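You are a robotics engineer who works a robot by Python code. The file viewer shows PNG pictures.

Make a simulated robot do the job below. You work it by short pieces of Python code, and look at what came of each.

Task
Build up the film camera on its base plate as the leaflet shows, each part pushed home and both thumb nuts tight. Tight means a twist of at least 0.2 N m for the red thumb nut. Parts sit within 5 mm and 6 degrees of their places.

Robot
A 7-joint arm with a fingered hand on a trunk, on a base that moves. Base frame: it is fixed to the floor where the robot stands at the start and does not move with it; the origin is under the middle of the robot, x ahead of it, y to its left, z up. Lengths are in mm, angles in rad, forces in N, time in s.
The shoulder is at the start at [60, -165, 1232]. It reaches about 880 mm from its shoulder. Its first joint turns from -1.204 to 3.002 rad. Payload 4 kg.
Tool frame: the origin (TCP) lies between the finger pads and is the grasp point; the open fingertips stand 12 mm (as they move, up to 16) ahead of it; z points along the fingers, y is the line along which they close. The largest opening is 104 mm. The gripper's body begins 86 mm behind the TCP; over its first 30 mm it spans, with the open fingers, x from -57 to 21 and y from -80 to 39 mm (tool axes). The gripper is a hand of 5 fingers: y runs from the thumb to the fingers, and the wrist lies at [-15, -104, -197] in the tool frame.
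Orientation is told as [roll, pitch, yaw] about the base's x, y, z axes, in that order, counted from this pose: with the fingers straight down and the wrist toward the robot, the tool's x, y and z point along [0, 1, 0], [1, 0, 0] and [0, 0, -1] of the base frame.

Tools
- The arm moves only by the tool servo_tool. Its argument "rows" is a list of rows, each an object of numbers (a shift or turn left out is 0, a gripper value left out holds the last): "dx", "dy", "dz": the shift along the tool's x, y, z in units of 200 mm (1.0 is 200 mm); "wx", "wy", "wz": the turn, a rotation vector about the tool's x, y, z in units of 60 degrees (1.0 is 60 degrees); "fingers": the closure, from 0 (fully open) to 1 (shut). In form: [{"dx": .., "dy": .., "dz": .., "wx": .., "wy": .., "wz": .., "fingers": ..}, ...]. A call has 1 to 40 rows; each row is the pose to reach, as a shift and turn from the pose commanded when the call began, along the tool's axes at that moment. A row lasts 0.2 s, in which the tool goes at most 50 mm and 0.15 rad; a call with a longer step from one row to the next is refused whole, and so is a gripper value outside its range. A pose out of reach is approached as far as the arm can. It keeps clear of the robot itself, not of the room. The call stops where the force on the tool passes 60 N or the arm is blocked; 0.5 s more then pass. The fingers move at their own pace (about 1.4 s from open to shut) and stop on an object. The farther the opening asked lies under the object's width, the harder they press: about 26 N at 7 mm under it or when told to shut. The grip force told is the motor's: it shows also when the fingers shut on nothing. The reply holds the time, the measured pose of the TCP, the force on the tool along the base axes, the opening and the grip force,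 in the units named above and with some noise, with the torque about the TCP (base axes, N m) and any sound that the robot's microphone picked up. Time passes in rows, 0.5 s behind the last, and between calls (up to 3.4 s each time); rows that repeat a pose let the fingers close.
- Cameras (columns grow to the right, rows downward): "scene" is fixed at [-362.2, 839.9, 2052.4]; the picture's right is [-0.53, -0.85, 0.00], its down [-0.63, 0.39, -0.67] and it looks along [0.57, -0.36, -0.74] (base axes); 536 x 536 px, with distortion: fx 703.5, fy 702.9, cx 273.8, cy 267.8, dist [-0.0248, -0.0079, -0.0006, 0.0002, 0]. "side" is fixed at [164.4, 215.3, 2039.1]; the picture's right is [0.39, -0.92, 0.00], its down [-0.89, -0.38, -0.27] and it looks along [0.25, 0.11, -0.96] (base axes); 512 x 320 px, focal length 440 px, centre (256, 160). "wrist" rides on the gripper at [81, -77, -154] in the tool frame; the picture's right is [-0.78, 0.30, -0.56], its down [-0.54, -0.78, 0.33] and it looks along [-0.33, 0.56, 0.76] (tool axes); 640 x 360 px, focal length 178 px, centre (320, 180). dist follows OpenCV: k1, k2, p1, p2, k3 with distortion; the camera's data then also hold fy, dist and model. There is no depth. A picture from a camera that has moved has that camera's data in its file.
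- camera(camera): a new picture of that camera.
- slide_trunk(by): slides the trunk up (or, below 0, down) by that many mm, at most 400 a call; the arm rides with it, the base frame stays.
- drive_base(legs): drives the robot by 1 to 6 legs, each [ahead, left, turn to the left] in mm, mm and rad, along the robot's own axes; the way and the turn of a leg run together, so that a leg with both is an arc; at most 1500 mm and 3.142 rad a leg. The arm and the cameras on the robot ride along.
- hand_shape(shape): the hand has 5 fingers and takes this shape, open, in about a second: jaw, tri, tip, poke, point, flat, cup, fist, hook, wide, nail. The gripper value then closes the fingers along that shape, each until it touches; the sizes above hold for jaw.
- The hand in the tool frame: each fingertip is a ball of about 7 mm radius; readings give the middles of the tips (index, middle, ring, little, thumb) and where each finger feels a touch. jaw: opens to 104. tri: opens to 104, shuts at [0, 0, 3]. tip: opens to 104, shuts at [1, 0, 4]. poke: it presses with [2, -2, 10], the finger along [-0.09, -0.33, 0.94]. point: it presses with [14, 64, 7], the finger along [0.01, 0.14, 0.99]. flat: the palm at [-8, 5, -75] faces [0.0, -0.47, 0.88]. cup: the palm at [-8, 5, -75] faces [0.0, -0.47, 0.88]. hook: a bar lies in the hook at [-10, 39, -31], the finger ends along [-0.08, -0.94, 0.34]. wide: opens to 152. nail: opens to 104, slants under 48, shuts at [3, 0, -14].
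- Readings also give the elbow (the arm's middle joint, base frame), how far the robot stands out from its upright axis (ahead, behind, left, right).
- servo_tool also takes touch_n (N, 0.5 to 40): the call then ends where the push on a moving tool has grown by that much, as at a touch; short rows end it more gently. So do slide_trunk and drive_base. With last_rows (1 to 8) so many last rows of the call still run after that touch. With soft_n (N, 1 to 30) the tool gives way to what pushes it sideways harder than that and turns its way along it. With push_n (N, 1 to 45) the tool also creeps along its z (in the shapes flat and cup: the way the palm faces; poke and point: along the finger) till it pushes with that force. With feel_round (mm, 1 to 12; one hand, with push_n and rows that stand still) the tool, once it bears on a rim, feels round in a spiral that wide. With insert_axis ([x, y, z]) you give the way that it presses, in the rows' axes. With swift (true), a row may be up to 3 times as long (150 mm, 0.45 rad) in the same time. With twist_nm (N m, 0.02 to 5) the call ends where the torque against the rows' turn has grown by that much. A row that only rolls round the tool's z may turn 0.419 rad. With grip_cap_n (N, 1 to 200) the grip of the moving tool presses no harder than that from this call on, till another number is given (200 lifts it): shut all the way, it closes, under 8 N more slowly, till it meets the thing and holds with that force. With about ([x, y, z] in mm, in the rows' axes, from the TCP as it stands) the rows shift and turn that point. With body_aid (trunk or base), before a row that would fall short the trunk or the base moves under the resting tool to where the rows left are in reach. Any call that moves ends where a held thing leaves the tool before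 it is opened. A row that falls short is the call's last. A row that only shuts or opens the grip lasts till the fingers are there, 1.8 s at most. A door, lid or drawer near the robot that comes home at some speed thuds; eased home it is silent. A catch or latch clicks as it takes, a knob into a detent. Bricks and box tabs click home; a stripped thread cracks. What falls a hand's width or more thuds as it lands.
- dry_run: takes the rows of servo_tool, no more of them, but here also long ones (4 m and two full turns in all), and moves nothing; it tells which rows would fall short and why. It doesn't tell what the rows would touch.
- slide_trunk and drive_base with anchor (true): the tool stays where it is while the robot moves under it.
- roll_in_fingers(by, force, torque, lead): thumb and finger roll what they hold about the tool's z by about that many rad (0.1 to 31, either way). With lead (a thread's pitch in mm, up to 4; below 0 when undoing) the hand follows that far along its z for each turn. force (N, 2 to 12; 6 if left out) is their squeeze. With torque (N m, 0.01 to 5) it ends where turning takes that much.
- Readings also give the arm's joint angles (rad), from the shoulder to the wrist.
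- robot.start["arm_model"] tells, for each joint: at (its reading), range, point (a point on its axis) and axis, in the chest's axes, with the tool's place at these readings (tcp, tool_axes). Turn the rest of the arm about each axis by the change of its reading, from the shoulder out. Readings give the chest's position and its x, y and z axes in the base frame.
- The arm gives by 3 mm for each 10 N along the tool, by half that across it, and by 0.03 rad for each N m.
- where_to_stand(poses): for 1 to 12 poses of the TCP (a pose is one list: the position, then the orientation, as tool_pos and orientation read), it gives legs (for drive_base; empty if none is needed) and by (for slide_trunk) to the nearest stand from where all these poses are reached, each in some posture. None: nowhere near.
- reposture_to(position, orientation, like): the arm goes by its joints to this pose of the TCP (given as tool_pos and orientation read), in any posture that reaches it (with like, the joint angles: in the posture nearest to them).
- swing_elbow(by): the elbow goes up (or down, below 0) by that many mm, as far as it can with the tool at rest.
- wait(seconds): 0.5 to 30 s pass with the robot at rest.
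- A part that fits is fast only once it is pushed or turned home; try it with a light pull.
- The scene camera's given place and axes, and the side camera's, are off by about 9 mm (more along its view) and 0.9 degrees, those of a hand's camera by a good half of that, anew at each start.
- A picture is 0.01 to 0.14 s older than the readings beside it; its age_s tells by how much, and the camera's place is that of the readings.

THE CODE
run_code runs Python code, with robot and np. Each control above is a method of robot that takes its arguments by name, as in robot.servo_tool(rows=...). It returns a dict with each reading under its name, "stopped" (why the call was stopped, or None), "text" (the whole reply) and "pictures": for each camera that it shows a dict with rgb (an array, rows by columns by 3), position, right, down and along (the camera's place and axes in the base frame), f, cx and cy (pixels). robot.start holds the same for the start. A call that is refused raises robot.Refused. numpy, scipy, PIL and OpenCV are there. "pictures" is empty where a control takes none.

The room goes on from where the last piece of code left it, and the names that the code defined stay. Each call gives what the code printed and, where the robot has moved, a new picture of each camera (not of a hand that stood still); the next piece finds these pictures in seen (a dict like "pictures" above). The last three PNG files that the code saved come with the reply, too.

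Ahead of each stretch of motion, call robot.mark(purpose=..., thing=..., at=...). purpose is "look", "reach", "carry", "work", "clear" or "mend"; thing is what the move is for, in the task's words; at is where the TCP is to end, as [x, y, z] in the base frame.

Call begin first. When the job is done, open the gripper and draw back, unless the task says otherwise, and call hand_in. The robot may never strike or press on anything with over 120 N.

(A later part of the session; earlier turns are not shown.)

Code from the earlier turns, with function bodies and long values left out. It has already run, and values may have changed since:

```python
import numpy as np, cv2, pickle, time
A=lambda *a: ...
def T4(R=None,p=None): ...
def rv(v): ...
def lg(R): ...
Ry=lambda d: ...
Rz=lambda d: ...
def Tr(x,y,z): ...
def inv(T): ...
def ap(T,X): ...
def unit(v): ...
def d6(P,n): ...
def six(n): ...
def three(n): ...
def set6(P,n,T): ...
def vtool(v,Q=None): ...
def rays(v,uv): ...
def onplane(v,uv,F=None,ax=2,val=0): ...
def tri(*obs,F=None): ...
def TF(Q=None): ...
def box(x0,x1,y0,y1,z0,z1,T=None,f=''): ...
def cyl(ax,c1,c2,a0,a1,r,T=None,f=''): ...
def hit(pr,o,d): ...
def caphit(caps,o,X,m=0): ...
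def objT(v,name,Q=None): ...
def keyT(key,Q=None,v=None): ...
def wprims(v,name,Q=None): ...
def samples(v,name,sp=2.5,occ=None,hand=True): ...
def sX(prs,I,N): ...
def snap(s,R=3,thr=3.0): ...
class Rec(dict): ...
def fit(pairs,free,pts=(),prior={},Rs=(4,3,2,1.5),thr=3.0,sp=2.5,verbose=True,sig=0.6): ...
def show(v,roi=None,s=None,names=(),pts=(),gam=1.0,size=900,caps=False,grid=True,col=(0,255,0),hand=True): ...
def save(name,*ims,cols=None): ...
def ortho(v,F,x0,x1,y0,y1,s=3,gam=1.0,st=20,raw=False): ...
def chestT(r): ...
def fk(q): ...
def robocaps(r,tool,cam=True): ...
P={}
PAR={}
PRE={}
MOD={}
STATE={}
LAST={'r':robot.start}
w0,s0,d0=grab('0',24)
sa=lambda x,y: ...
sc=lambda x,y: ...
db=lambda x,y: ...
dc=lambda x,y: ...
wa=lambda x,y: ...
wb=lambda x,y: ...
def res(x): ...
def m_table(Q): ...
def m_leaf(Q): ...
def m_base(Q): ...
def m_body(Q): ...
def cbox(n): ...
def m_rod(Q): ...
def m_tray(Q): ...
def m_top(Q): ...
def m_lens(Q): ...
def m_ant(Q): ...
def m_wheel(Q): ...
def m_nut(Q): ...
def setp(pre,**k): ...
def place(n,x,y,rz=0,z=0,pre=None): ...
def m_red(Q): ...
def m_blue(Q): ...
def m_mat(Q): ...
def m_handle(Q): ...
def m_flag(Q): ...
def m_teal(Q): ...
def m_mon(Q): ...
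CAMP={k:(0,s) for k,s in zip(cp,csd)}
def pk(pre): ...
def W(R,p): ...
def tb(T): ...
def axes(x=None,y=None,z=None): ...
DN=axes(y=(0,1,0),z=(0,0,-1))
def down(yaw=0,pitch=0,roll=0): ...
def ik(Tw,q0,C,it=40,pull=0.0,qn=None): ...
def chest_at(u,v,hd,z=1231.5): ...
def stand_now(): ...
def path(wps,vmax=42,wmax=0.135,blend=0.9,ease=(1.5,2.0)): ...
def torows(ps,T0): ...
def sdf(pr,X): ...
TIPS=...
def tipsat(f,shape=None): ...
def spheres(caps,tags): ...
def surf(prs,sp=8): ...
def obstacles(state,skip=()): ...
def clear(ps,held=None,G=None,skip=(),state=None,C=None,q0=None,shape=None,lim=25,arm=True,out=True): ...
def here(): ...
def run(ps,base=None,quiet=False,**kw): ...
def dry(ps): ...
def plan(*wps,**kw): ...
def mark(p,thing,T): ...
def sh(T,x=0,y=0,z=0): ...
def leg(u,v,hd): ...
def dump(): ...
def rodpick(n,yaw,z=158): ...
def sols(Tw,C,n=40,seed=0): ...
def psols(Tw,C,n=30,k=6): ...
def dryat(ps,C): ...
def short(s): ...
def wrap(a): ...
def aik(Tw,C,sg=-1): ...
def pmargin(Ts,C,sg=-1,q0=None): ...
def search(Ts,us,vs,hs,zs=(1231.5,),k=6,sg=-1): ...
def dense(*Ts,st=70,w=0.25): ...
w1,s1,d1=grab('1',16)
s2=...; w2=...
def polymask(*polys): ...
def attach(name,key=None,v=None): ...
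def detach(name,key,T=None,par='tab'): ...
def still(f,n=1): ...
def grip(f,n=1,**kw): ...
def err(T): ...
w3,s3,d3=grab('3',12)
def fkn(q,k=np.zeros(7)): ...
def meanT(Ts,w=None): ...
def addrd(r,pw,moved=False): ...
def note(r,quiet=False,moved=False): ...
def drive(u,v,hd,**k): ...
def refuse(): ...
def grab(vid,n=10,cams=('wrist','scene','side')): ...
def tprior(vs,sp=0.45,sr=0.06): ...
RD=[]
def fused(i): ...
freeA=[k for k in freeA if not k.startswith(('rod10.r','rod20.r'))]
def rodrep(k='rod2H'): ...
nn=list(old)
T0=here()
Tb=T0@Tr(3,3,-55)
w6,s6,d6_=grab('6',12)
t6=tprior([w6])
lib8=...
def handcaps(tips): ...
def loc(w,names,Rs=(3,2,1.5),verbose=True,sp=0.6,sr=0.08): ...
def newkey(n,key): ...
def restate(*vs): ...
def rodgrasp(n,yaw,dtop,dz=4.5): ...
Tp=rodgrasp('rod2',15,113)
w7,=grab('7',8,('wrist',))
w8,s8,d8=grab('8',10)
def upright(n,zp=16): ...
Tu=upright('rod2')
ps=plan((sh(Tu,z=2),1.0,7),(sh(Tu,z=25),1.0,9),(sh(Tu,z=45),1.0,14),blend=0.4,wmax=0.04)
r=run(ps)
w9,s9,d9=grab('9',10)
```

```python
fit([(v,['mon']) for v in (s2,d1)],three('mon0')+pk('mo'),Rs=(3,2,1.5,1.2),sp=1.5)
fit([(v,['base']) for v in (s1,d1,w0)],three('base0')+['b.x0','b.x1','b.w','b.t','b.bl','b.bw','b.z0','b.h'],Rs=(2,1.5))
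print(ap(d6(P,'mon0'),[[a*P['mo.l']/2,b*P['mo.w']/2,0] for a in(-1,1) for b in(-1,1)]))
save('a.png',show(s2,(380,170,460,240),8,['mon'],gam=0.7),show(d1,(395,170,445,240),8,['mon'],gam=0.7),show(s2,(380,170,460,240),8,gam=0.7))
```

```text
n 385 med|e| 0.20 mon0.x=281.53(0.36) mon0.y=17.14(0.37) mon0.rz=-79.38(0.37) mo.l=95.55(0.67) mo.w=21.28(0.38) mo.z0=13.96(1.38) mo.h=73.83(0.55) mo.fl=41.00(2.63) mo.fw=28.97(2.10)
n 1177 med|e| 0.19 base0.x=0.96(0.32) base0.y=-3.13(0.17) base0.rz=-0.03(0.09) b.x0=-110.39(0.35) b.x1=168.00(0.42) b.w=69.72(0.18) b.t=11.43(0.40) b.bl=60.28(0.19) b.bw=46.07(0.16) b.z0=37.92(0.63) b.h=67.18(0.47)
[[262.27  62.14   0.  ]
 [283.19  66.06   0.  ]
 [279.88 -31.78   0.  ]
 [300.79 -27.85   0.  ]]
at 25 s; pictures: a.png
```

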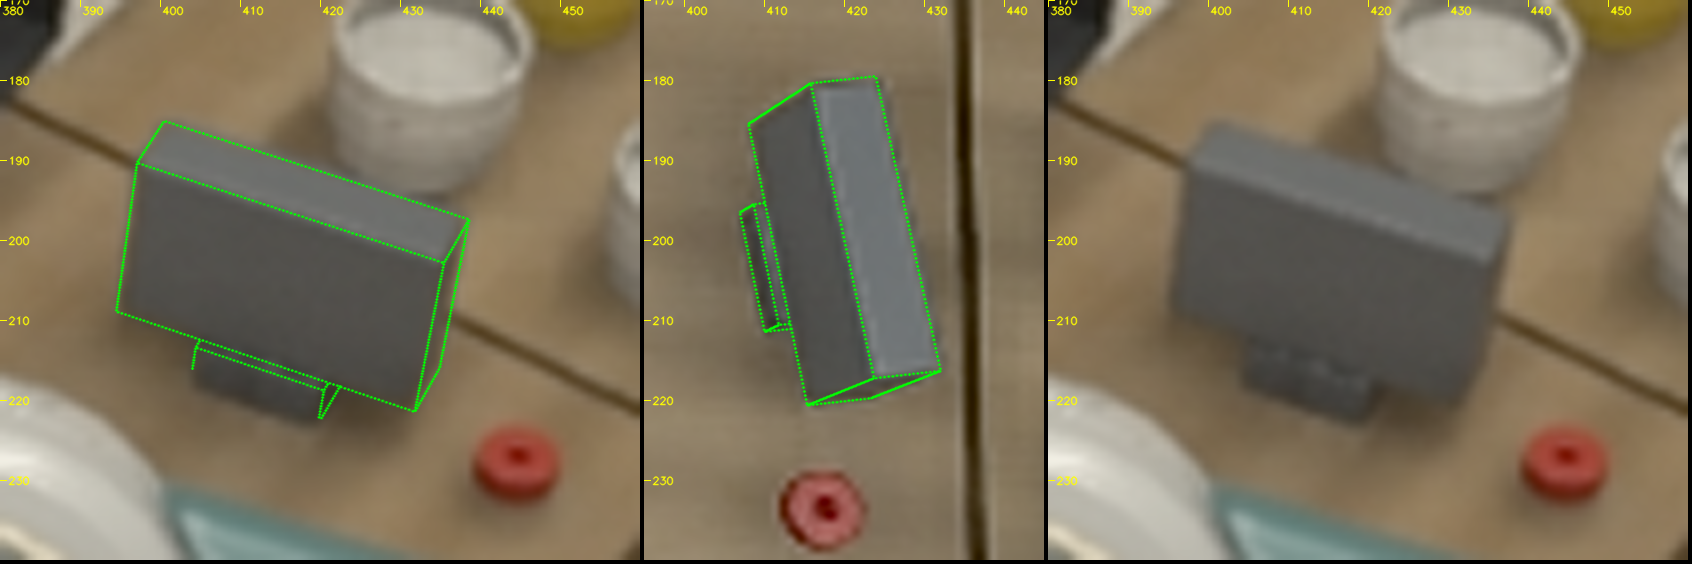

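```python
def blendT(Ta,Tb,s,p=None):
    R=Ta[:3,:3]@rv(lg(inv(Ta)@Tb)*s); return T4(R,Ta[:3,3]*(1-s)+Tb[:3,3]*s if p is None else ap(TF(),p))
Tg=W(down(-2),(245,-48,108)); T0=here()
ps=plan((blendT(T0,Tg,0.12,(-545,-95,265)),1.),(blendT(T0,Tg,0.55,(-370,-80,300)),1.),(blendT(T0,Tg,0.97,(-60,-30,250)),1.),(blendT(T0,Tg,1,(200,-45,170)),1.),(Tg,1.),blend=1.3,ease=(3,4))
clear(ps,'rod2',lim=40); print(pmargin([T for T,f in ps],chestT(LAST['r']),q0=np.array(LAST['r']['joint angles'])))
d=dry(ps)
if not d.get('would fall short') and min(b[0] for b in clear.best.values())>12:
    r=run(ps); print(r['joint angles'],r['fingertips']); err(Tg)
    newkey('rod2','rod2H3'); w10,s10,d10=grab('10',24)
    save('a.png',show(w10,(0,0,460,330),3,gam=0.7))
```

```text
clear(29): green* 23(HELD@1), mon* 26(HELD@28), rack* 32(HELD@0), mon 33(mid@28), cups* 35(HELD@28) | ik err 0.001, margins [1.44 0.45 0.63 0.16 1.26 0.15 2.04], qend [ 1.08  1.6  -1.25  1.52  1.61 -0.75 -0.02]
0.16177066241880267
dry: None
t 31.1 stop:None | tcp [246.4 -49.7 112.3] F [-0.1 -0.6  1. ] M [ 0.04  0.04 -0.01] open 9.3 grip 12.0 {'touch': [[8.2, 5.8, 3.8], [-8.3, 5.9, 3.1], None, None, [0.4, -8.8, 3.1]]}
[0.309, 1.653, -0.534, 1.539, 1.651, -0.7, -0.007] [[8.4, 11.0, 3.8], [-9.1, 11.5, 4.2], [-25.3, -5.5, -65.6], [-37.0, -5.4, -70.6], [0.6, -14.1, 3.1]]
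err tool axes [-1.44 -1.65 -4.33] [-0.09 -0.47  0.02]
at 31 s; pictures: scene, wrist, side, a.png
```

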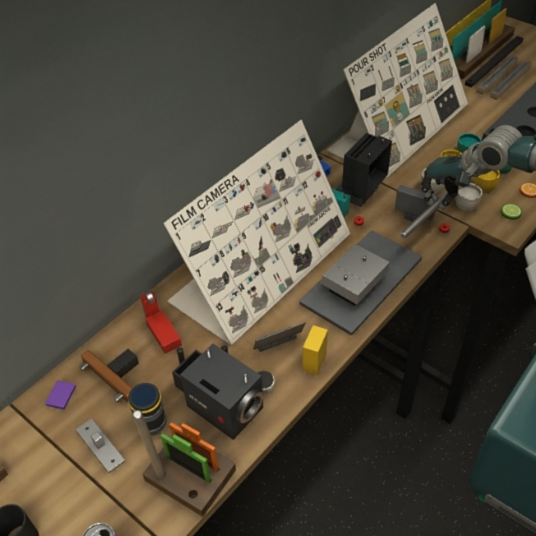

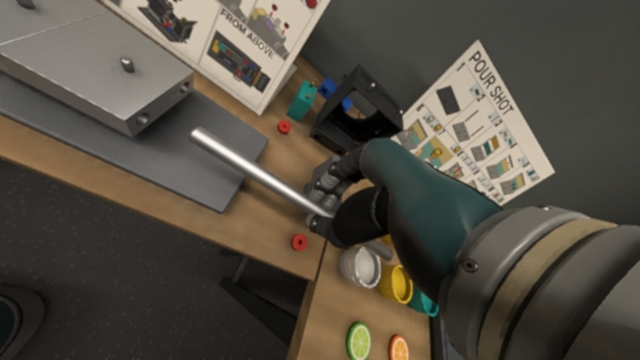

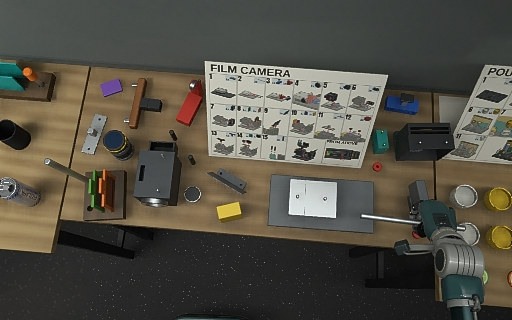

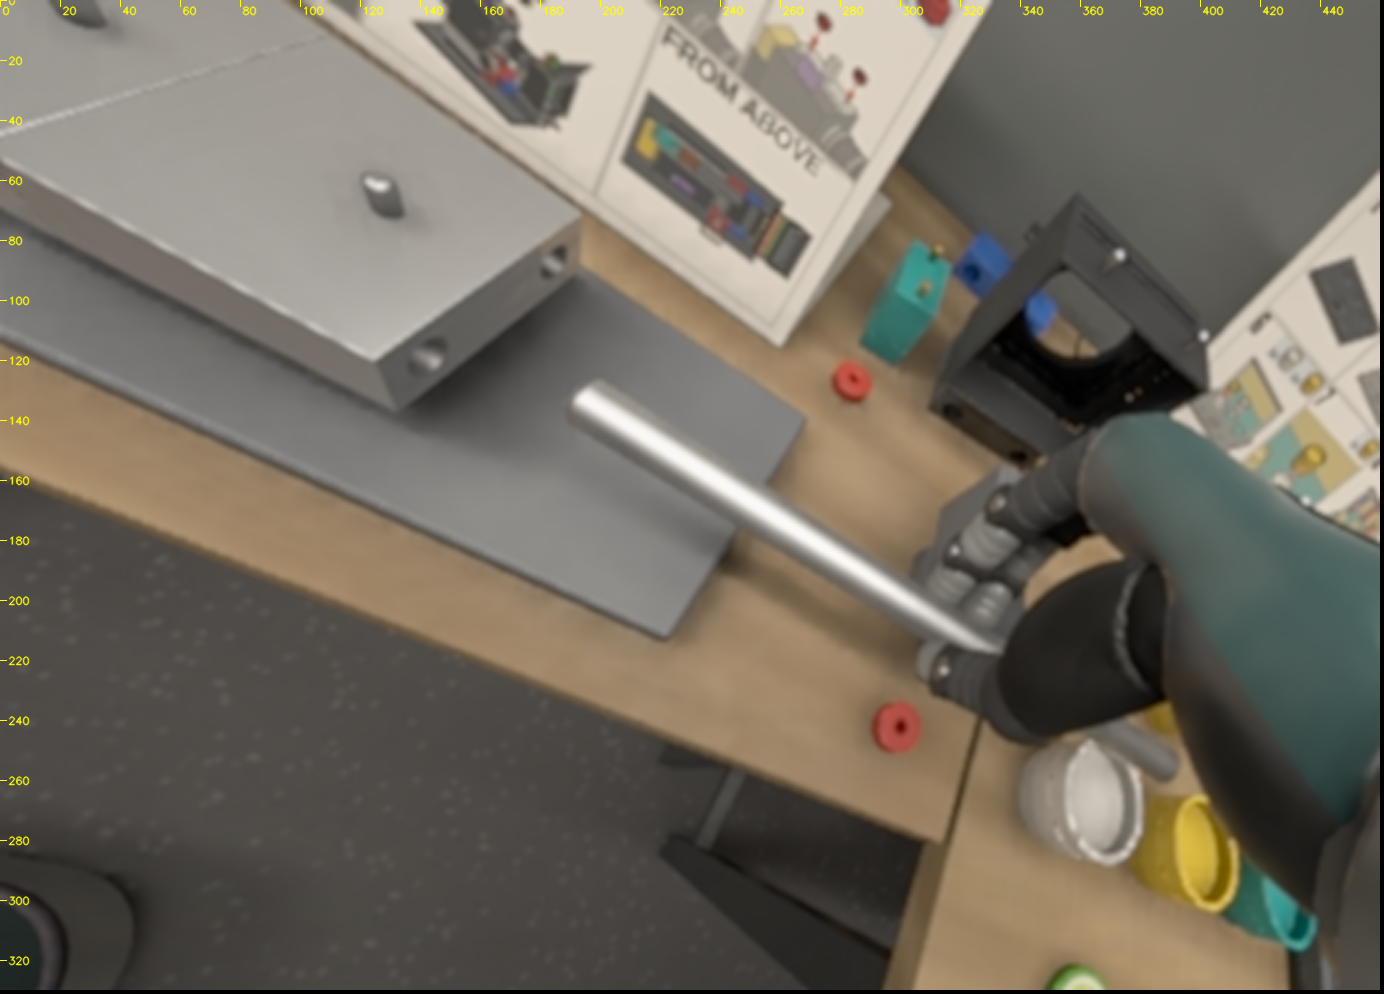

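```python
def m_base(Q):
    h=Q['b.h']; return [box(Q['b.x0'],Q['b.x1'],-Q['b.w'],Q['b.w'],0,Q['b.t']),box(-Q['b.bl'],Q['b.bl'],-Q['b.bw'],Q['b.bw'],Q['b.z0'],h),box(-50,50,-35,35,Q['b.t'],Q['b.z0'],f='n'),
      cyl('z',Q['b.p1'],0,h,h+Q['b.ph'],Q['b.pr'],f='s'),cyl('z',Q['b.p2'],0,h,h+Q['b.ph'],Q['b.pr'],f='s')]+[cyl('x',s*Q['b.hy'],Q['b.hz'],Q['b.bl']-.01,Q['b.bl']+.01,Q['b.hr']) for s in(-1,1)]
MOD['base']=m_base; setp('b',hy=30,hz=53,hr=8.3,ph=12)
refuse()
for k in list(P):
    if k[0]=='t' and k[1].isdigit(): P[k]=0
loc(w10,['base','leaf','table','nut1','nut2'],Rs=(6,4,3,2),sp=2,sr=0.3)
WV=[w0,w1,w2,w3,w6,w9,w10]; tp_=tprior(WV)
g3=['leaf','base','body','yel','pur','top','ant1','ant2','wheel','nut1','nut2','table','rack','mon','teal']
pairs=[(v,g3+(['rod1','rod2','green','orange'] if v['id'] in '0123' else [])) for v in WV+[s1,d1,s10,d10]]
freeB=[k for k in freeA if k not in('base0.x','base0.y')]+['tab.x','tab.y','b.hy','b.hz','b.hr','b.p1','b.p2','b.ph','b.pr']+three('rack1')+three('mon0')+pk('mo')+three('teal0')+pk('te')
fit(pairs,freeB+list(tp_),prior={**CAMP,**tp_},Rs=(3,2,1.5,1.5),verbose=('scene','side','wrist','tab','t10','b.','base','c.l','c.w','c.h','lf','mon','mo.','nu','te'))
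fit([(v,['rod2']) for v in (w10,s10,d10)],six('rod2H3'),Rs=(4,3,2,1.5),verbose=False); rodrep('rod2H3')
save('a.png',show(w10,(0,0,400,280),3,g3+['rod2','mat','blue'],gam=0.7)); save('b.png',show(s10,(295,170,470,335),4,['rod2','base'],gam=0.8),show(d10,(260,165,470,245),4,['rod2','base'],gam=0.8))
```

```text
loc [-0.12 -2.55  0.41 -0.02 -0.13  0.22]
n 16005 med|e| 0.18 scene.x=2.03(1.75) scene.y=2.29(1.46) scene.z=7.77(1.23) scene.rx=0.29(0.04) scene.ry=-0.99(0.04) scene.rz=0.95(0.04) side.x=-2.36(1.37) side.y=-2.52(1.36) side.z=7.10(1.70) side.rx=0.21(0.06) side.ry=0.14(0.05) side.rz=0.22(0.04) wrist.x=-0.55(1.42) wrist.y=3.66(0.96) wrist.z=2.02(1.01) wrist.rx=0.05(0.04) wrist.ry=-0.01(0.04) wrist.rz=-0.10(0.04) tab.z=859.92(1.28) nut10.x=181.41(0.38) nut10.y=111.55(0.44) nut20.x=286.47(0.44) nut20.y=-63.92(0.33) base0.rz=0.03(0.06) lf.w=421.17(0.35) lf.h=300.80(0.34) b.x0=-110.20(0.20) b.x1=168.27(0.22) b.w=69.53(0.10) b.t=11.29(0.27) b.bl=60.27(0.13) b.bw=46.13(0.09) b.z0=38.10(0.33) b.h=67.50(0.28) c.l=59.94(0.11) c.w=44.89(0.07) c.h=108.49(0.18) nu.h=9.50(0.52) nu.r=11.92(0.15) table0.rz=-0.37(0.05) tab.x=424.43(0.67) tab.y=168.81(1.41) b.hy=29.87(0.26) b.hz=53.27(0.39) b.hr=7.38(0.21) b.p1=-40.17(0.94) b.p2=30.08(0.72) b.ph=11.79(1.12) b.pr=3.56(0.40) mon0.x=281.26(0.46) mon0.y=16.97(0.53) mon0.rz=-79.33(0.38) mo.l=95.82(0.93) mo.w=21.25(0.38) mo.z0=14.60(0.95) mo.h=74.10(0.60) mo.fl=39.21(1.82) mo.fw=32.74(1.39) teal0.x=182.36(0.30) teal0.y=181.78(0.67) teal0.rz=96.72(0.50) te.l=63.66(1.21) te.w=28.35(0.31) te.h=51.88(0.50) te.p=19.05(2.27) te.ph=7.54(2.20) t10.x=-0.15(0.40) t10.y=-0.37(0.39) t10.z=0.11(0.35) t10.rx=0.01(0.05) t10.ry=-0.04(0.05) t10.rz=-0.02(0.04)
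top [-119.63    0.07    7.8 ] dir [ 1.    0.01 -0.01] at x=0 [0.   0.84 7.23] tip [130.37   1.67   6.61]
at 31 s; pictures: a.png, b.png
```

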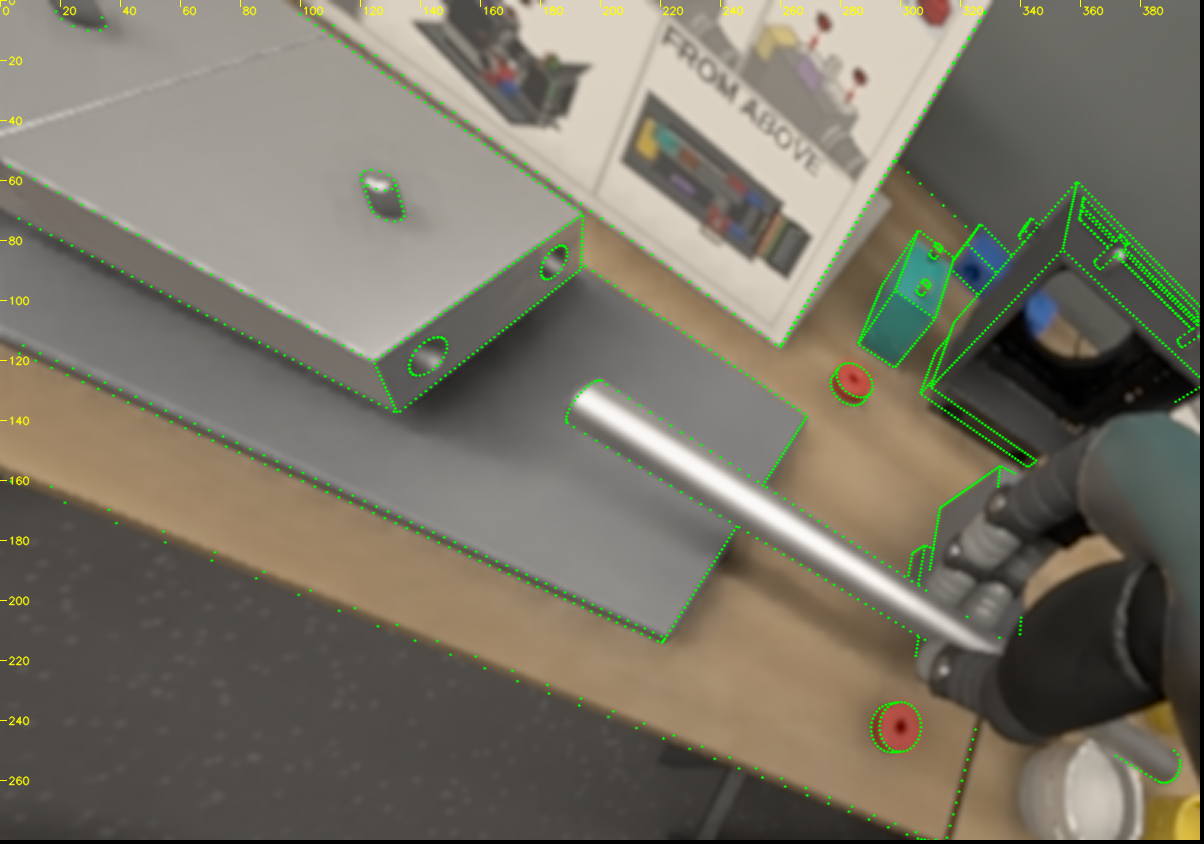

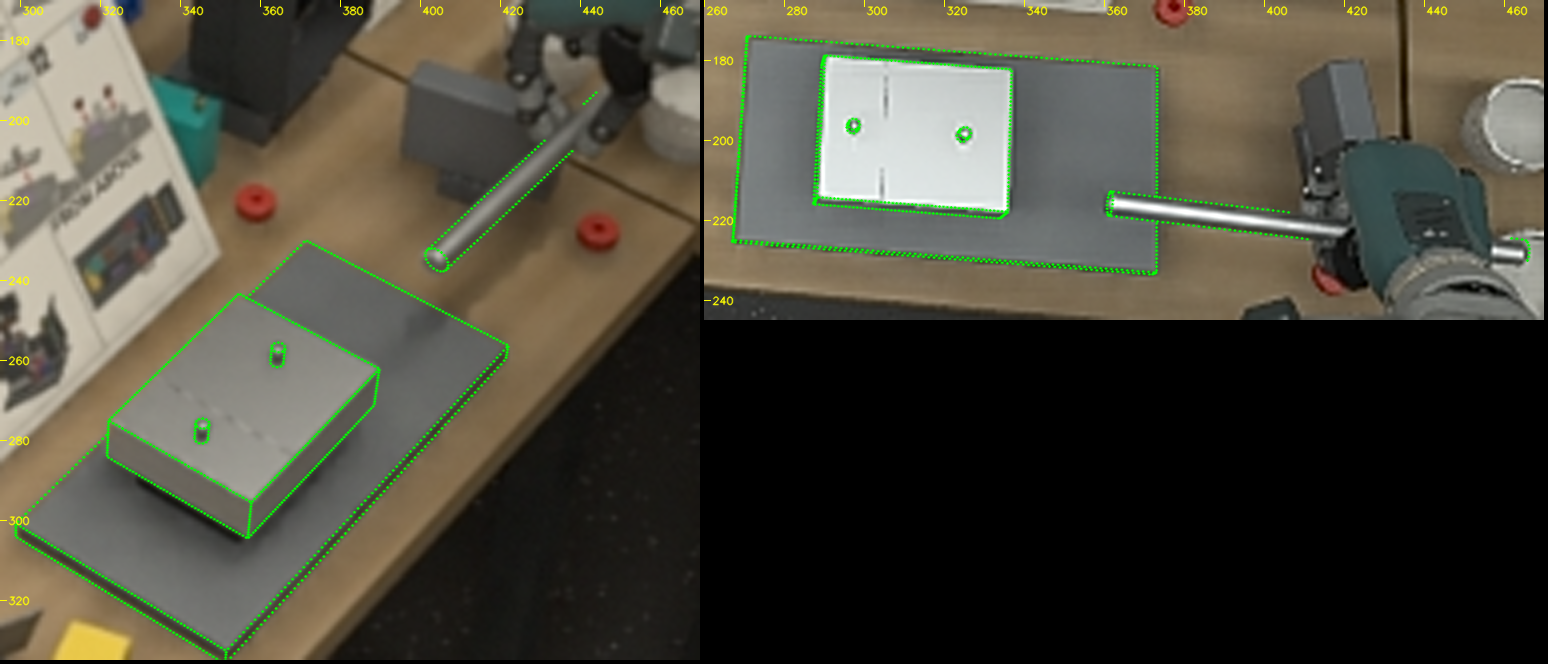

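```python
lib=open('lib.py').read().replace("verbose=True,sig=0.6):","verbose=True,sig=0.6,extra=()):").replace("        for it in range(2):\n            x=np.array([P[k] for k in free])","        for fn,sg in extra: terms.append((fn,np.ones(len(fn(P)))/np.array(sg),1e3))\n        for it in range(2):\n            x=np.array([P[k] for k in free])")
open('lib.py','w').write(lib)
exec(lib[lib.index('def fit('):lib.index('def show(')])
def rodx0(k,y=-2.0,z=3.7):
    def fn(Q):
        G=d6(Q,k); a=G[:3,3]; d=-G[:3,0]; return (a+d*(-a[0]/d[0]))[1:]-(y,z)
    return fn
WV=[w0,w1,w2,w3,w6,w7,w8,w9,w10]; tp_=tprior(WV)
pairs=[(v,g3+(['rod1','rod2','green','orange'] if v['id'] in ('0','1','2','3') else ['rod2'])) for v in WV+[s1,d1,s6,d6_,s8,d8,s9,d9,s10,d10]]
freeC=freeB+list(tp_)+six('rod22')[:5]+six('rod2H')+six('rod2H2')+six('rod2H3')
fit(pairs,freeC,prior={**CAMP,**tp_},Rs=(2,1.5,1.5),extra=[(rodx0(k),(0.35,0.5)) for k in('rod2H','rod2H2','rod2H3')],verbose=('scene','side','wrist','tab','t10','b.h','c.h'))
for k in('rod2H','rod2H2','rod2H3'): rodrep(k)
print([ (v['id'],A(*[P[k] for k in six('t'+v['id'])[:3]]).round(1)) for v in WV])
tips=lambda v:[ap(vtool(v),t) for t in v['r']['fingertips']]
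save('a.png',show(w2,(285,160,365,260),6,pts=tips(w2),gam=0.7),show(w6,(280,155,350,290),5,pts=tips(w6),gam=0.7),show(d6_,(35,195,115,245),7,pts=tips(d6_)),show(s6,(170,410,250,510),6,pts=tips(s6)),cols=2)
```

```text
n 30960 med|e| 0.17 scene.x=5.15(0.83) scene.y=-1.74(0.89) scene.z=5.48(0.90) scene.rx=0.23(0.03) scene.ry=-0.98(0.03) scene.rz=0.98(0.03) side.x=0.18(0.77) side.y=-1.26(0.86) side.z=3.03(0.86) side.rx=0.21(0.04) side.ry=0.15(0.03) side.rz=0.27(0.03) wrist.x=2.72(0.43) wrist.y=6.34(0.31) wrist.z=-0.01(0.25) wrist.rx=0.08(0.04) wrist.ry=-0.03(0.03) wrist.rz=-0.02(0.03) tab.z=862.46(0.39) b.h=67.08(0.23) c.h=108.88(0.14) table0.rz=-0.40(0.04) tab.x=423.61(0.34) tab.y=165.28(0.43) b.hy=29.88(0.26) b.hz=52.91(0.37) b.hr=7.39(0.22) t10.x=-0.15(0.39) t10.y=-0.24(0.36) t10.z=0.53(0.33) t10.rx=0.00(0.05) t10.ry=-0.07(0.05) t10.rz=0.00(0.04)
top [-118.05   -1.77    2.09] dir [1.   0.   0.01] at x=0 [ 0.   -1.72  3.47] tip [131.93  -1.67   5.01]
top [-120.47   -1.6     3.5 ] dir [ 1. -0. -0.] at x=0 [ 0.   -1.97  3.26] tip [129.52  -2.36   3.  ]
top [-123.03   -2.29    5.47] dir [ 1.    0.01 -0.01] at x=0 [ 0.   -1.7   4.15] tip [126.95  -1.09   2.79]
[('0', array([0. , 0.7, 0.1])), ('1', array([ 0.2,  0.1, -0.4])), ('2', array([-0.1,  0.8, -0.4])), ('3', array([ 0. ,  0.2, -0.2])), ('6', array([ 0.1, -0.4,  0.1])), ('7', array([-0.8,  0.1,  0.1])), ('8', array([-0.3, -0.1, -0.1])), ('9', array([ 0.8, -0.2,  0.2])), ('10', array([-0.1, -0.2,  0.5]))]
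at 31 s; pictures: a.png
```

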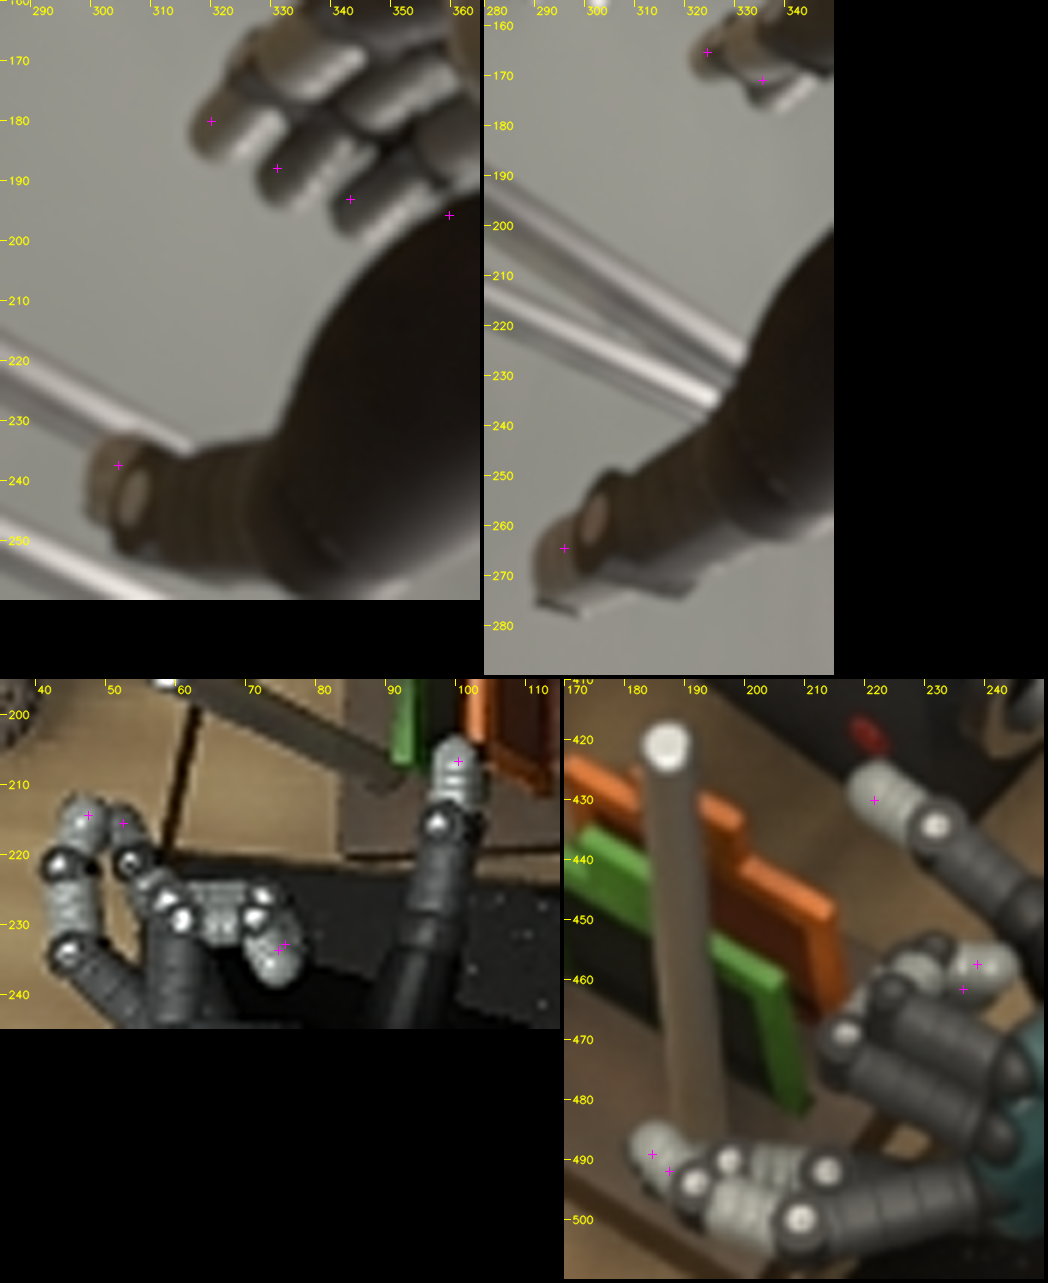

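```python
MOD_T='tool'; PAR['toolkey']='tool'
for v in (w2,w6,d6_,s6): v['state']['TOOL']='toolkey'
tpts=[(v,'TOOL',np.array(v['r']['fingertips'][i]),A(*uv),sg) for v,i,uv,sg in [(w2,0,(321,181.5),.6),(w2,1,(332,190),.6),(w2,2,(344.5,195),.7),(w2,4,(305.3,240.3),.7),(w6,0,(326,167),.8),(w6,4,(296.5,267),.8),(d6_,1,(46.5,214.5),.4),(d6_,4,(99.7,206.5),.4),(s6,4,(222,428),.5),(s6,1,(185,488.3),.5)]]
EXT=[(rodx0(k,-1.5,3.7),(0.6,0.6)) for k in('rod2H','rod2H2','rod2H3')]
fit(pairs,freeC,pts=tpts,prior={**CAMP,**tp_},Rs=(2,1.5,1.5),extra=EXT,verbose=('scene','side','wrist','tab','t10','b.h','c.h','mon0','base0'))
for k in('rod2H','rod2H2','rod2H3'): rodrep(k)
dump(); LAST['T']=vtool(w10)
def rodT(tip,yaw=0,pitch=0,key=None):
    "tool pose that puts the held rod's tip at this point of the base plate"
    G=d6(P,key or STATE[LAST['rod']]); d=-G[:3,0]; t=G[:3,3]+d*P['rod.l']; Rr=axes(x=d,z=(0,0,1)); z=unit(A(0,0,1)-d*d[2]); Rr=np.c_[d,np.cross(z,d),z]
    return objT(STATE,'base')@T4(Rz(yaw)@Ry(pitch)@DN,tip)@inv(T4(Rr,t))
LAST['rod']='rod2'
for yaw in(0,-1.5,-2,-2.5):
    print(yaw,[ '%.1f'%clear([(rodT((60.3-d,-30,53),yaw),1)],'rod2',arm=False,out=False).get('mon*',(99,))[0] for d in(-6,0,10,20,30,35,40)])
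```

```text
n 30997 med|e| 0.17 scene.x=4.46(0.78) scene.y=0.34(0.82) scene.z=6.41(0.82) scene.rx=0.26(0.03) scene.ry=-1.01(0.03) scene.rz=0.96(0.03) side.x=-0.93(0.73) side.y=-1.18(0.85) side.z=4.70(0.70) side.rx=0.23(0.04) side.ry=0.14(0.03) side.rz=0.23(0.03) wrist.x=1.66(0.26) wrist.y=4.88(0.23) wrist.z=0.66(0.21) wrist.rx=0.06(0.04) wrist.ry=-0.05(0.03) wrist.rz=-0.07(0.03) tab.z=861.29(0.27) base0.rz=0.01(0.05) b.h=67.21(0.23) c.h=108.82(0.14) table0.rz=-0.38(0.04) tab.x=423.80(0.34) tab.y=166.79(0.34) b.hy=29.89(0.25) b.hz=53.04(0.37) b.hr=7.40(0.21) mon0.x=281.44(0.32) mon0.y=17.10(0.29) mon0.rz=-79.33(0.22) t10.x=-0.20(0.39) t10.y=-0.49(0.36) t10.z=0.70(0.32) t10.rx=0.01(0.05) t10.ry=-0.07(0.05) t10.rz=-0.03(0.04)
top [-117.41   -0.38    3.12] dir [ 1. -0.  0.] at x=0 [ 0.   -0.87  3.57] tip [132.58  -1.43   4.07]
top [-119.21   -0.64    3.95] dir [ 1. -0. -0.] at x=0 [ 0.   -1.04  3.66] tip [130.78  -1.48   3.34]
top [-122.63   -0.56    7.01] dir [ 1.   -0.   -0.03] at x=0 [ 0.   -1.03  3.83] tip [127.28  -1.51   0.53]
0 ['-4.5', '-4.2', '-4.5', '-4.4', '-2.5', '2.5', '7.4']
-1.5 ['1.1', '0.7', '1.5', '1.4', '1.2', '3.6', '8.5']
-2 ['2.9', '2.1', '3.5', '3.4', '3.4', '4.7', '9.0']
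-2.5 ['4.5', '4.0', '5.0', '5.5', '5.5', '6.4', '10.0']
at 31 s; pictures: none, as the robot has not moved
```

```python
Tg=rodT((68.5,-30.3,53),-2)
ps=plan((rodT((80,-35,66),-2.8),1.),(Tg,1.,10),vmax=22,blend=0.6); clear(ps,'rod2',lim=15)
r=run(ps); err(Tg)
newkey('rod2','rod2H4'); w11,s11,d11=grab('11',20); loc(w11,['base','leaf','nut1','nut2','teal'])
fit([(v,['rod2']) for v in (w11,s11,d11)],six('rod2H4'),Rs=(3,2,1.5),verbose=False,extra=[(rodx0('rod2H4',-1,3.7),(0.4,0.4))],sp=1.5); rodrep('rod2H4')
def rodrel(v,n): T=inv(objT(v,'base'))@objT(v,n); print('tip',ap(T,[-P['rod.l'],0,0]),'end',T[:3,3])
rodrel(w11,'rod2')
save('a.png',show(w11,(90,50,260,190),6,['base','rod2'],gam=0.8)); save('b.png',show(s11,(350,190,460,300),7,['rod2','base'],gam=0.8),show(d11,(320,180,440,240),7,['rod2','base'],gam=0.8))
```

```text
clear(7): mon* 2(HELD@6), base* 8(HELD@6) | ik err 0.002, margins [1.44 0.93 2.04 0.89 1.26 1.29 2.75], qend [ 0.29  1.5  -0.52  1.62  1.3  -0.72  0.25]
t 33.3 stop:None | tcp [196.4 -35.5  57.7] F [-0.3  0.1 -0.9] M [-0.02  0.02  0.01] open 9.2 grip 11.7 {'touch': [[7.7, 6.2, 3.7], [-8.7, 5.5, 3.3], None, None, [0.7, -9.2, 2.5]]}
err tool axes [ 0.25  1.26 -0.87] [0.17 0.42 0.34]
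loc [-0.07  0.11  0.78 -0.03 -0.06 -0.09]
top [-122.73    1.27    7.36] dir [ 1.   -0.02 -0.03] at x=0 [ 0.   -1.12  3.67] tip [127.11  -3.6   -0.15]
tip [ 68.43 -30.46  54.59] end [318.34 -36.39  51.94]
at 33 s; pictures: scene, wrist, side, a.png, b.png
```

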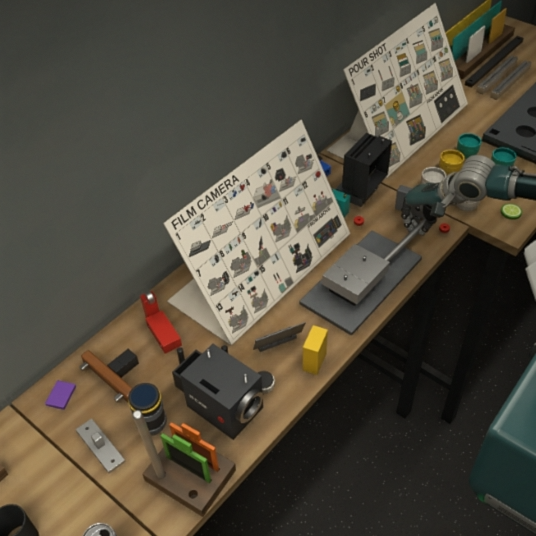

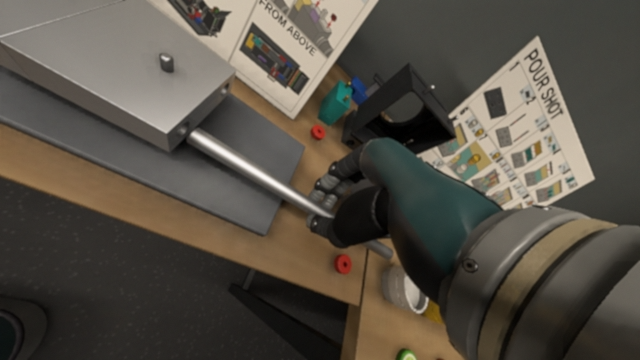

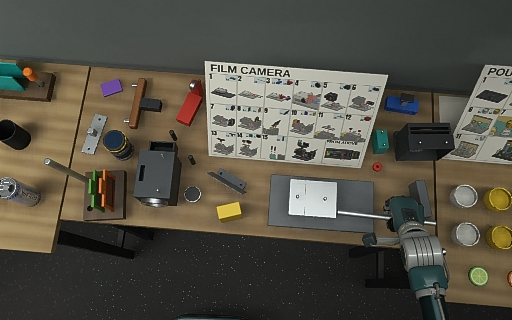

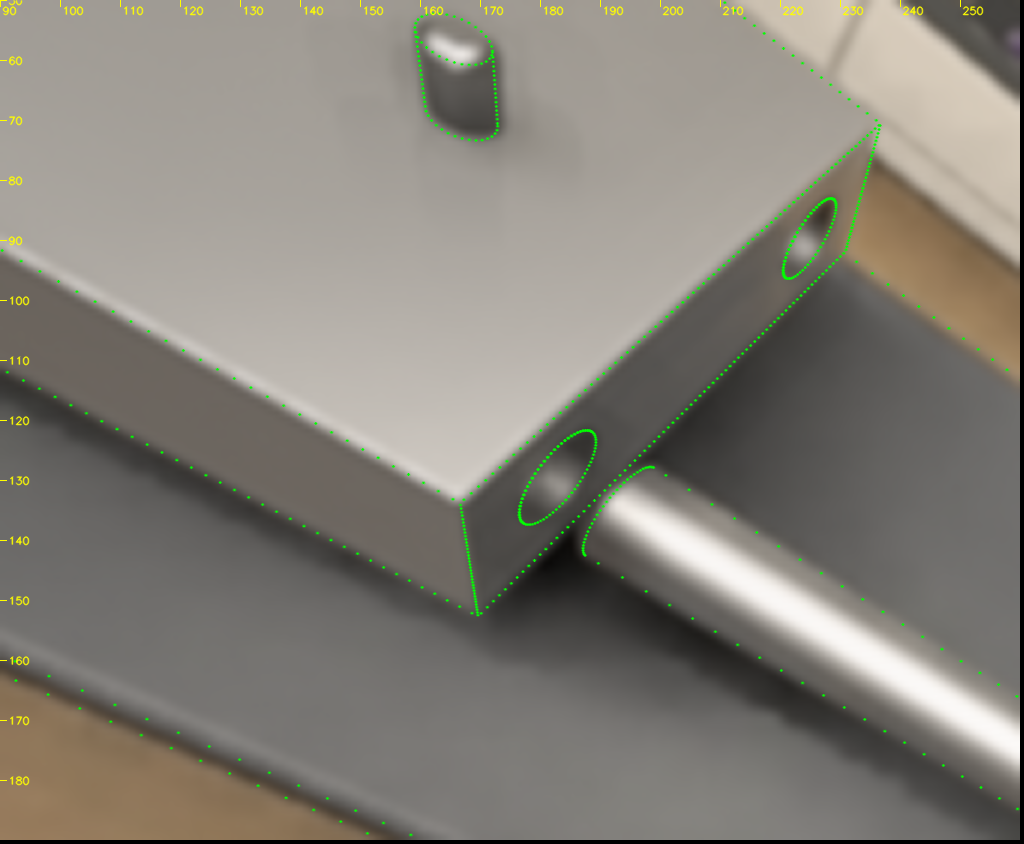

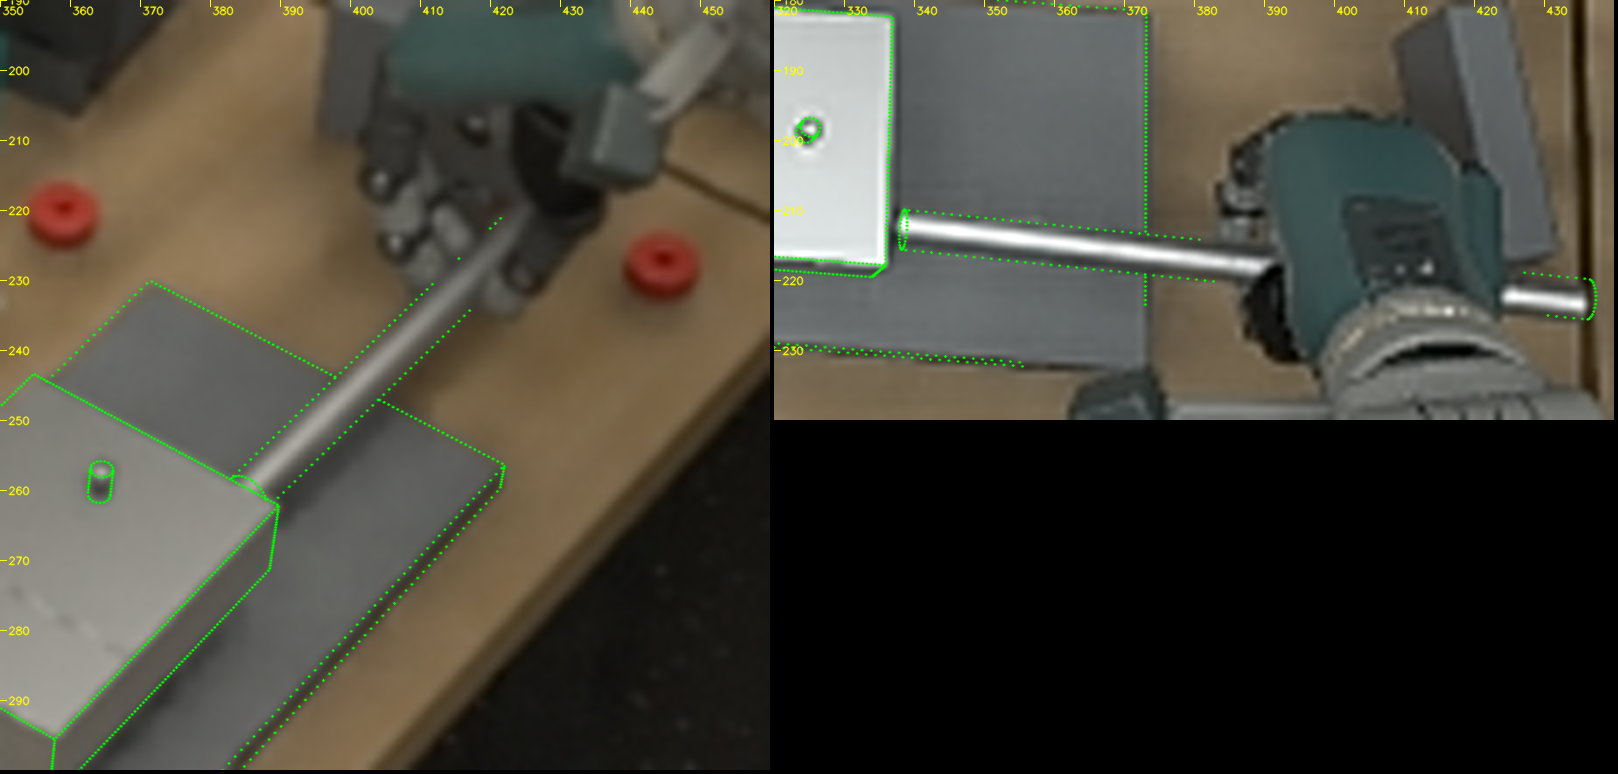

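```python
set6(P,'rod2H4',meanT([d6(P,'rod2H4'),d6(P,'rod2H4'),d6(P,'rod2H3')]))
mark('work','rod',rodT((-20,-30,53)))
ps=plan((rodT((63,-30,53),-1.8),1.,5),(rodT((45,-30,53),-1.6),1.,5),(rodT((26,-30,53),-1.3),1.,5),blend=0.3,ease=(1,1)); clear(ps,'rod2',skip=['base'],lim=15)
r=run(ps,touch_n=4)
w12,s12,d12=grab('12',12); loc(w12,['base','leaf','nut1','nut2','teal']); rodrel(w12,'rod2')
save('a.png',show(w12,(120,70,400,280),3,['base','rod2'],gam=0.8),show(d12,(320,180,440,240),5,['rod2','base','mon'],gam=0.8))
```

```text
clear(10): mon* 0(HELD@8) | ik err 0.000, margins [1.46 1.08 2.04 0.78 1.58 1.22 2.58], qend [ 0.32  1.46 -0.53  1.73  1.15 -0.79  0.42]
t 34.5 stop:stopped in row 4: the force on the tool changed by as much as was asked; the commanded pose now lies on the row's line, as far along as the tool got | tcp [191.3 -36.8  58.3] F [-0.1  0.3 -0.5] M [-0.01 -0.02 -0.01] open 9.1 grip 11.9 {'touch': [[8.2, 6.0, 3.7], [-8.8, 5.9, 3.5], None, None, [-2.0, -8.6, 2.9]], 'stopped in row 4': "the force on the tool changed by as much as was asked; the commanded pose now lies on the row's line, as far along as the tool got"}
loc [ 0.98  0.53  1.14 -0.08 -0.1  -0.13]
tip [ 62.25 -30.57  52.99] end [312.15 -37.79  53.73]
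at 35 s; pictures: scene, wrist, side, a.png
```

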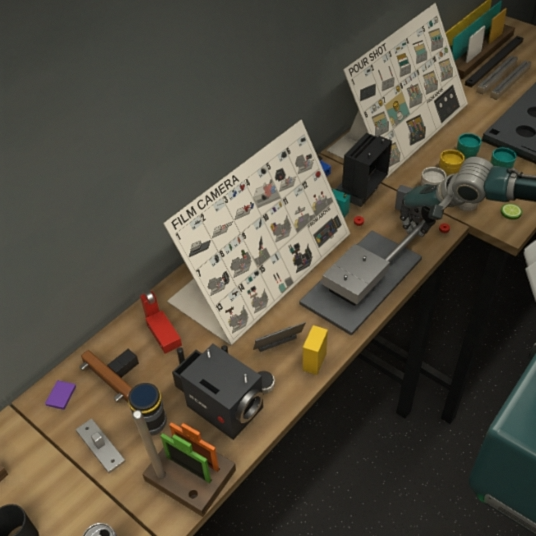

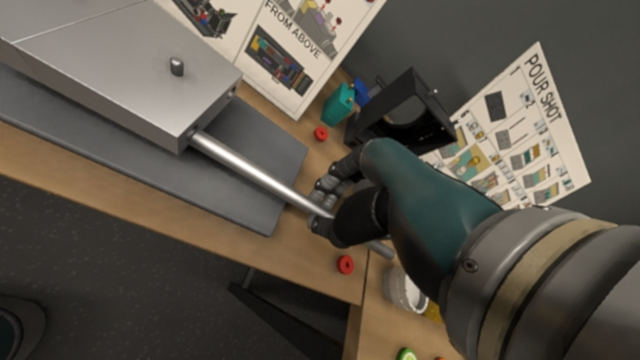

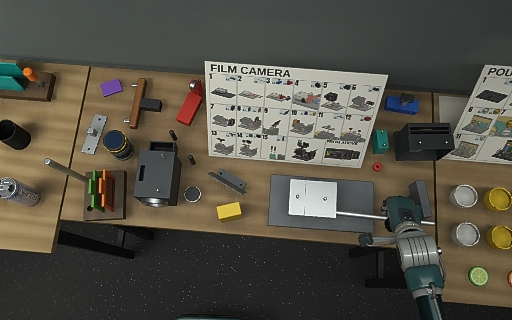

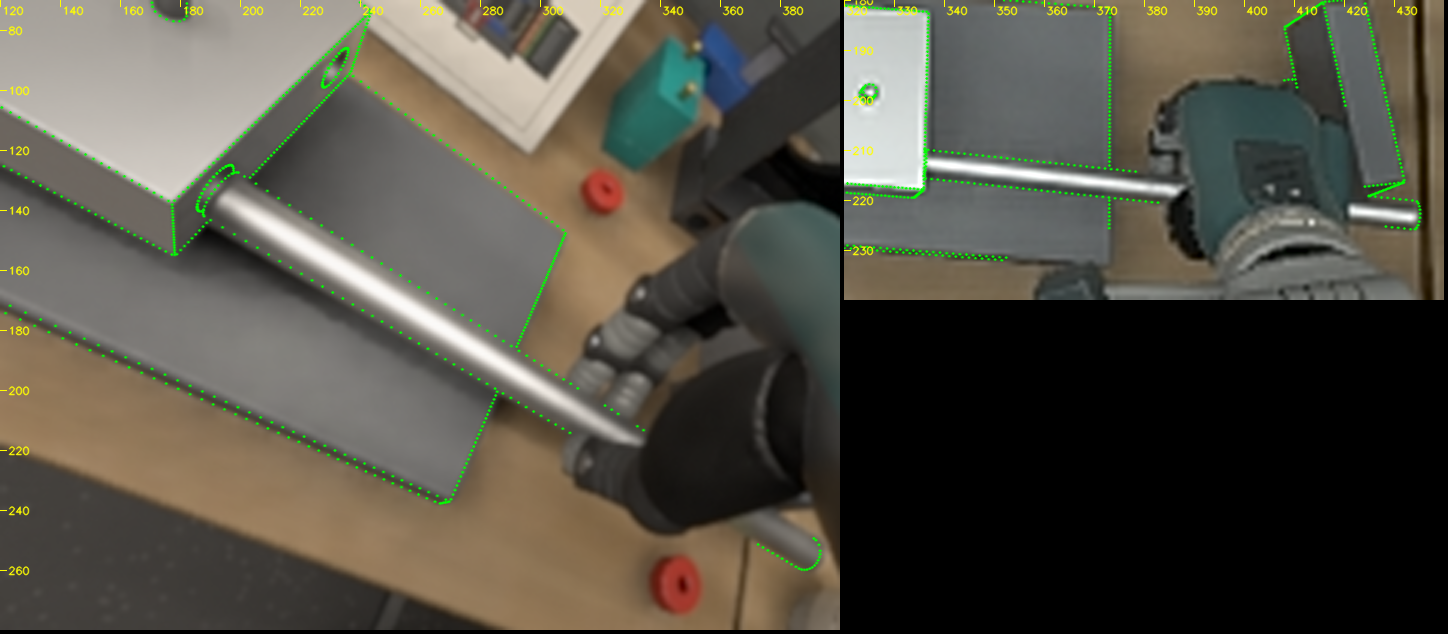

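```python
w12,s12,d12=grab('12',40); loc(w12,['base','leaf','nut1','nut2','teal'])
save('a.png',*[show(v,(175,115,225,155),8,gam=0.8) for v in (w9,w10,w11,w12)],*[show(v,(355,230,405,270),8,gam=0.8) for v in (w9,w10,w11,w12)],cols=4)
def chroma(v):
    u=dict(v); im=v['img'].astype(np.float32); c=(im[...,0]-im[...,2])/(im.sum(-1)/3+10); u['img']=np.repeat(np.clip(60+c*260,0,255)[...,None],3,-1); u.pop('sm',None); return u
save('b.png',show(chroma(d10),(350,200,470,240),7,['rod2']),show(chroma(d12),(330,200,450,240),7,['rod2']),show(chroma(s10),(390,185,450,245),7,['rod2']),show(chroma(s12),(375,205,435,265),7,['rod2']),cols=2)
```

```text
loc [ 0.03  0.06  0.08 -0.02 -0.03 -0.01]
at 35 s; pictures: a.png, b.png
```

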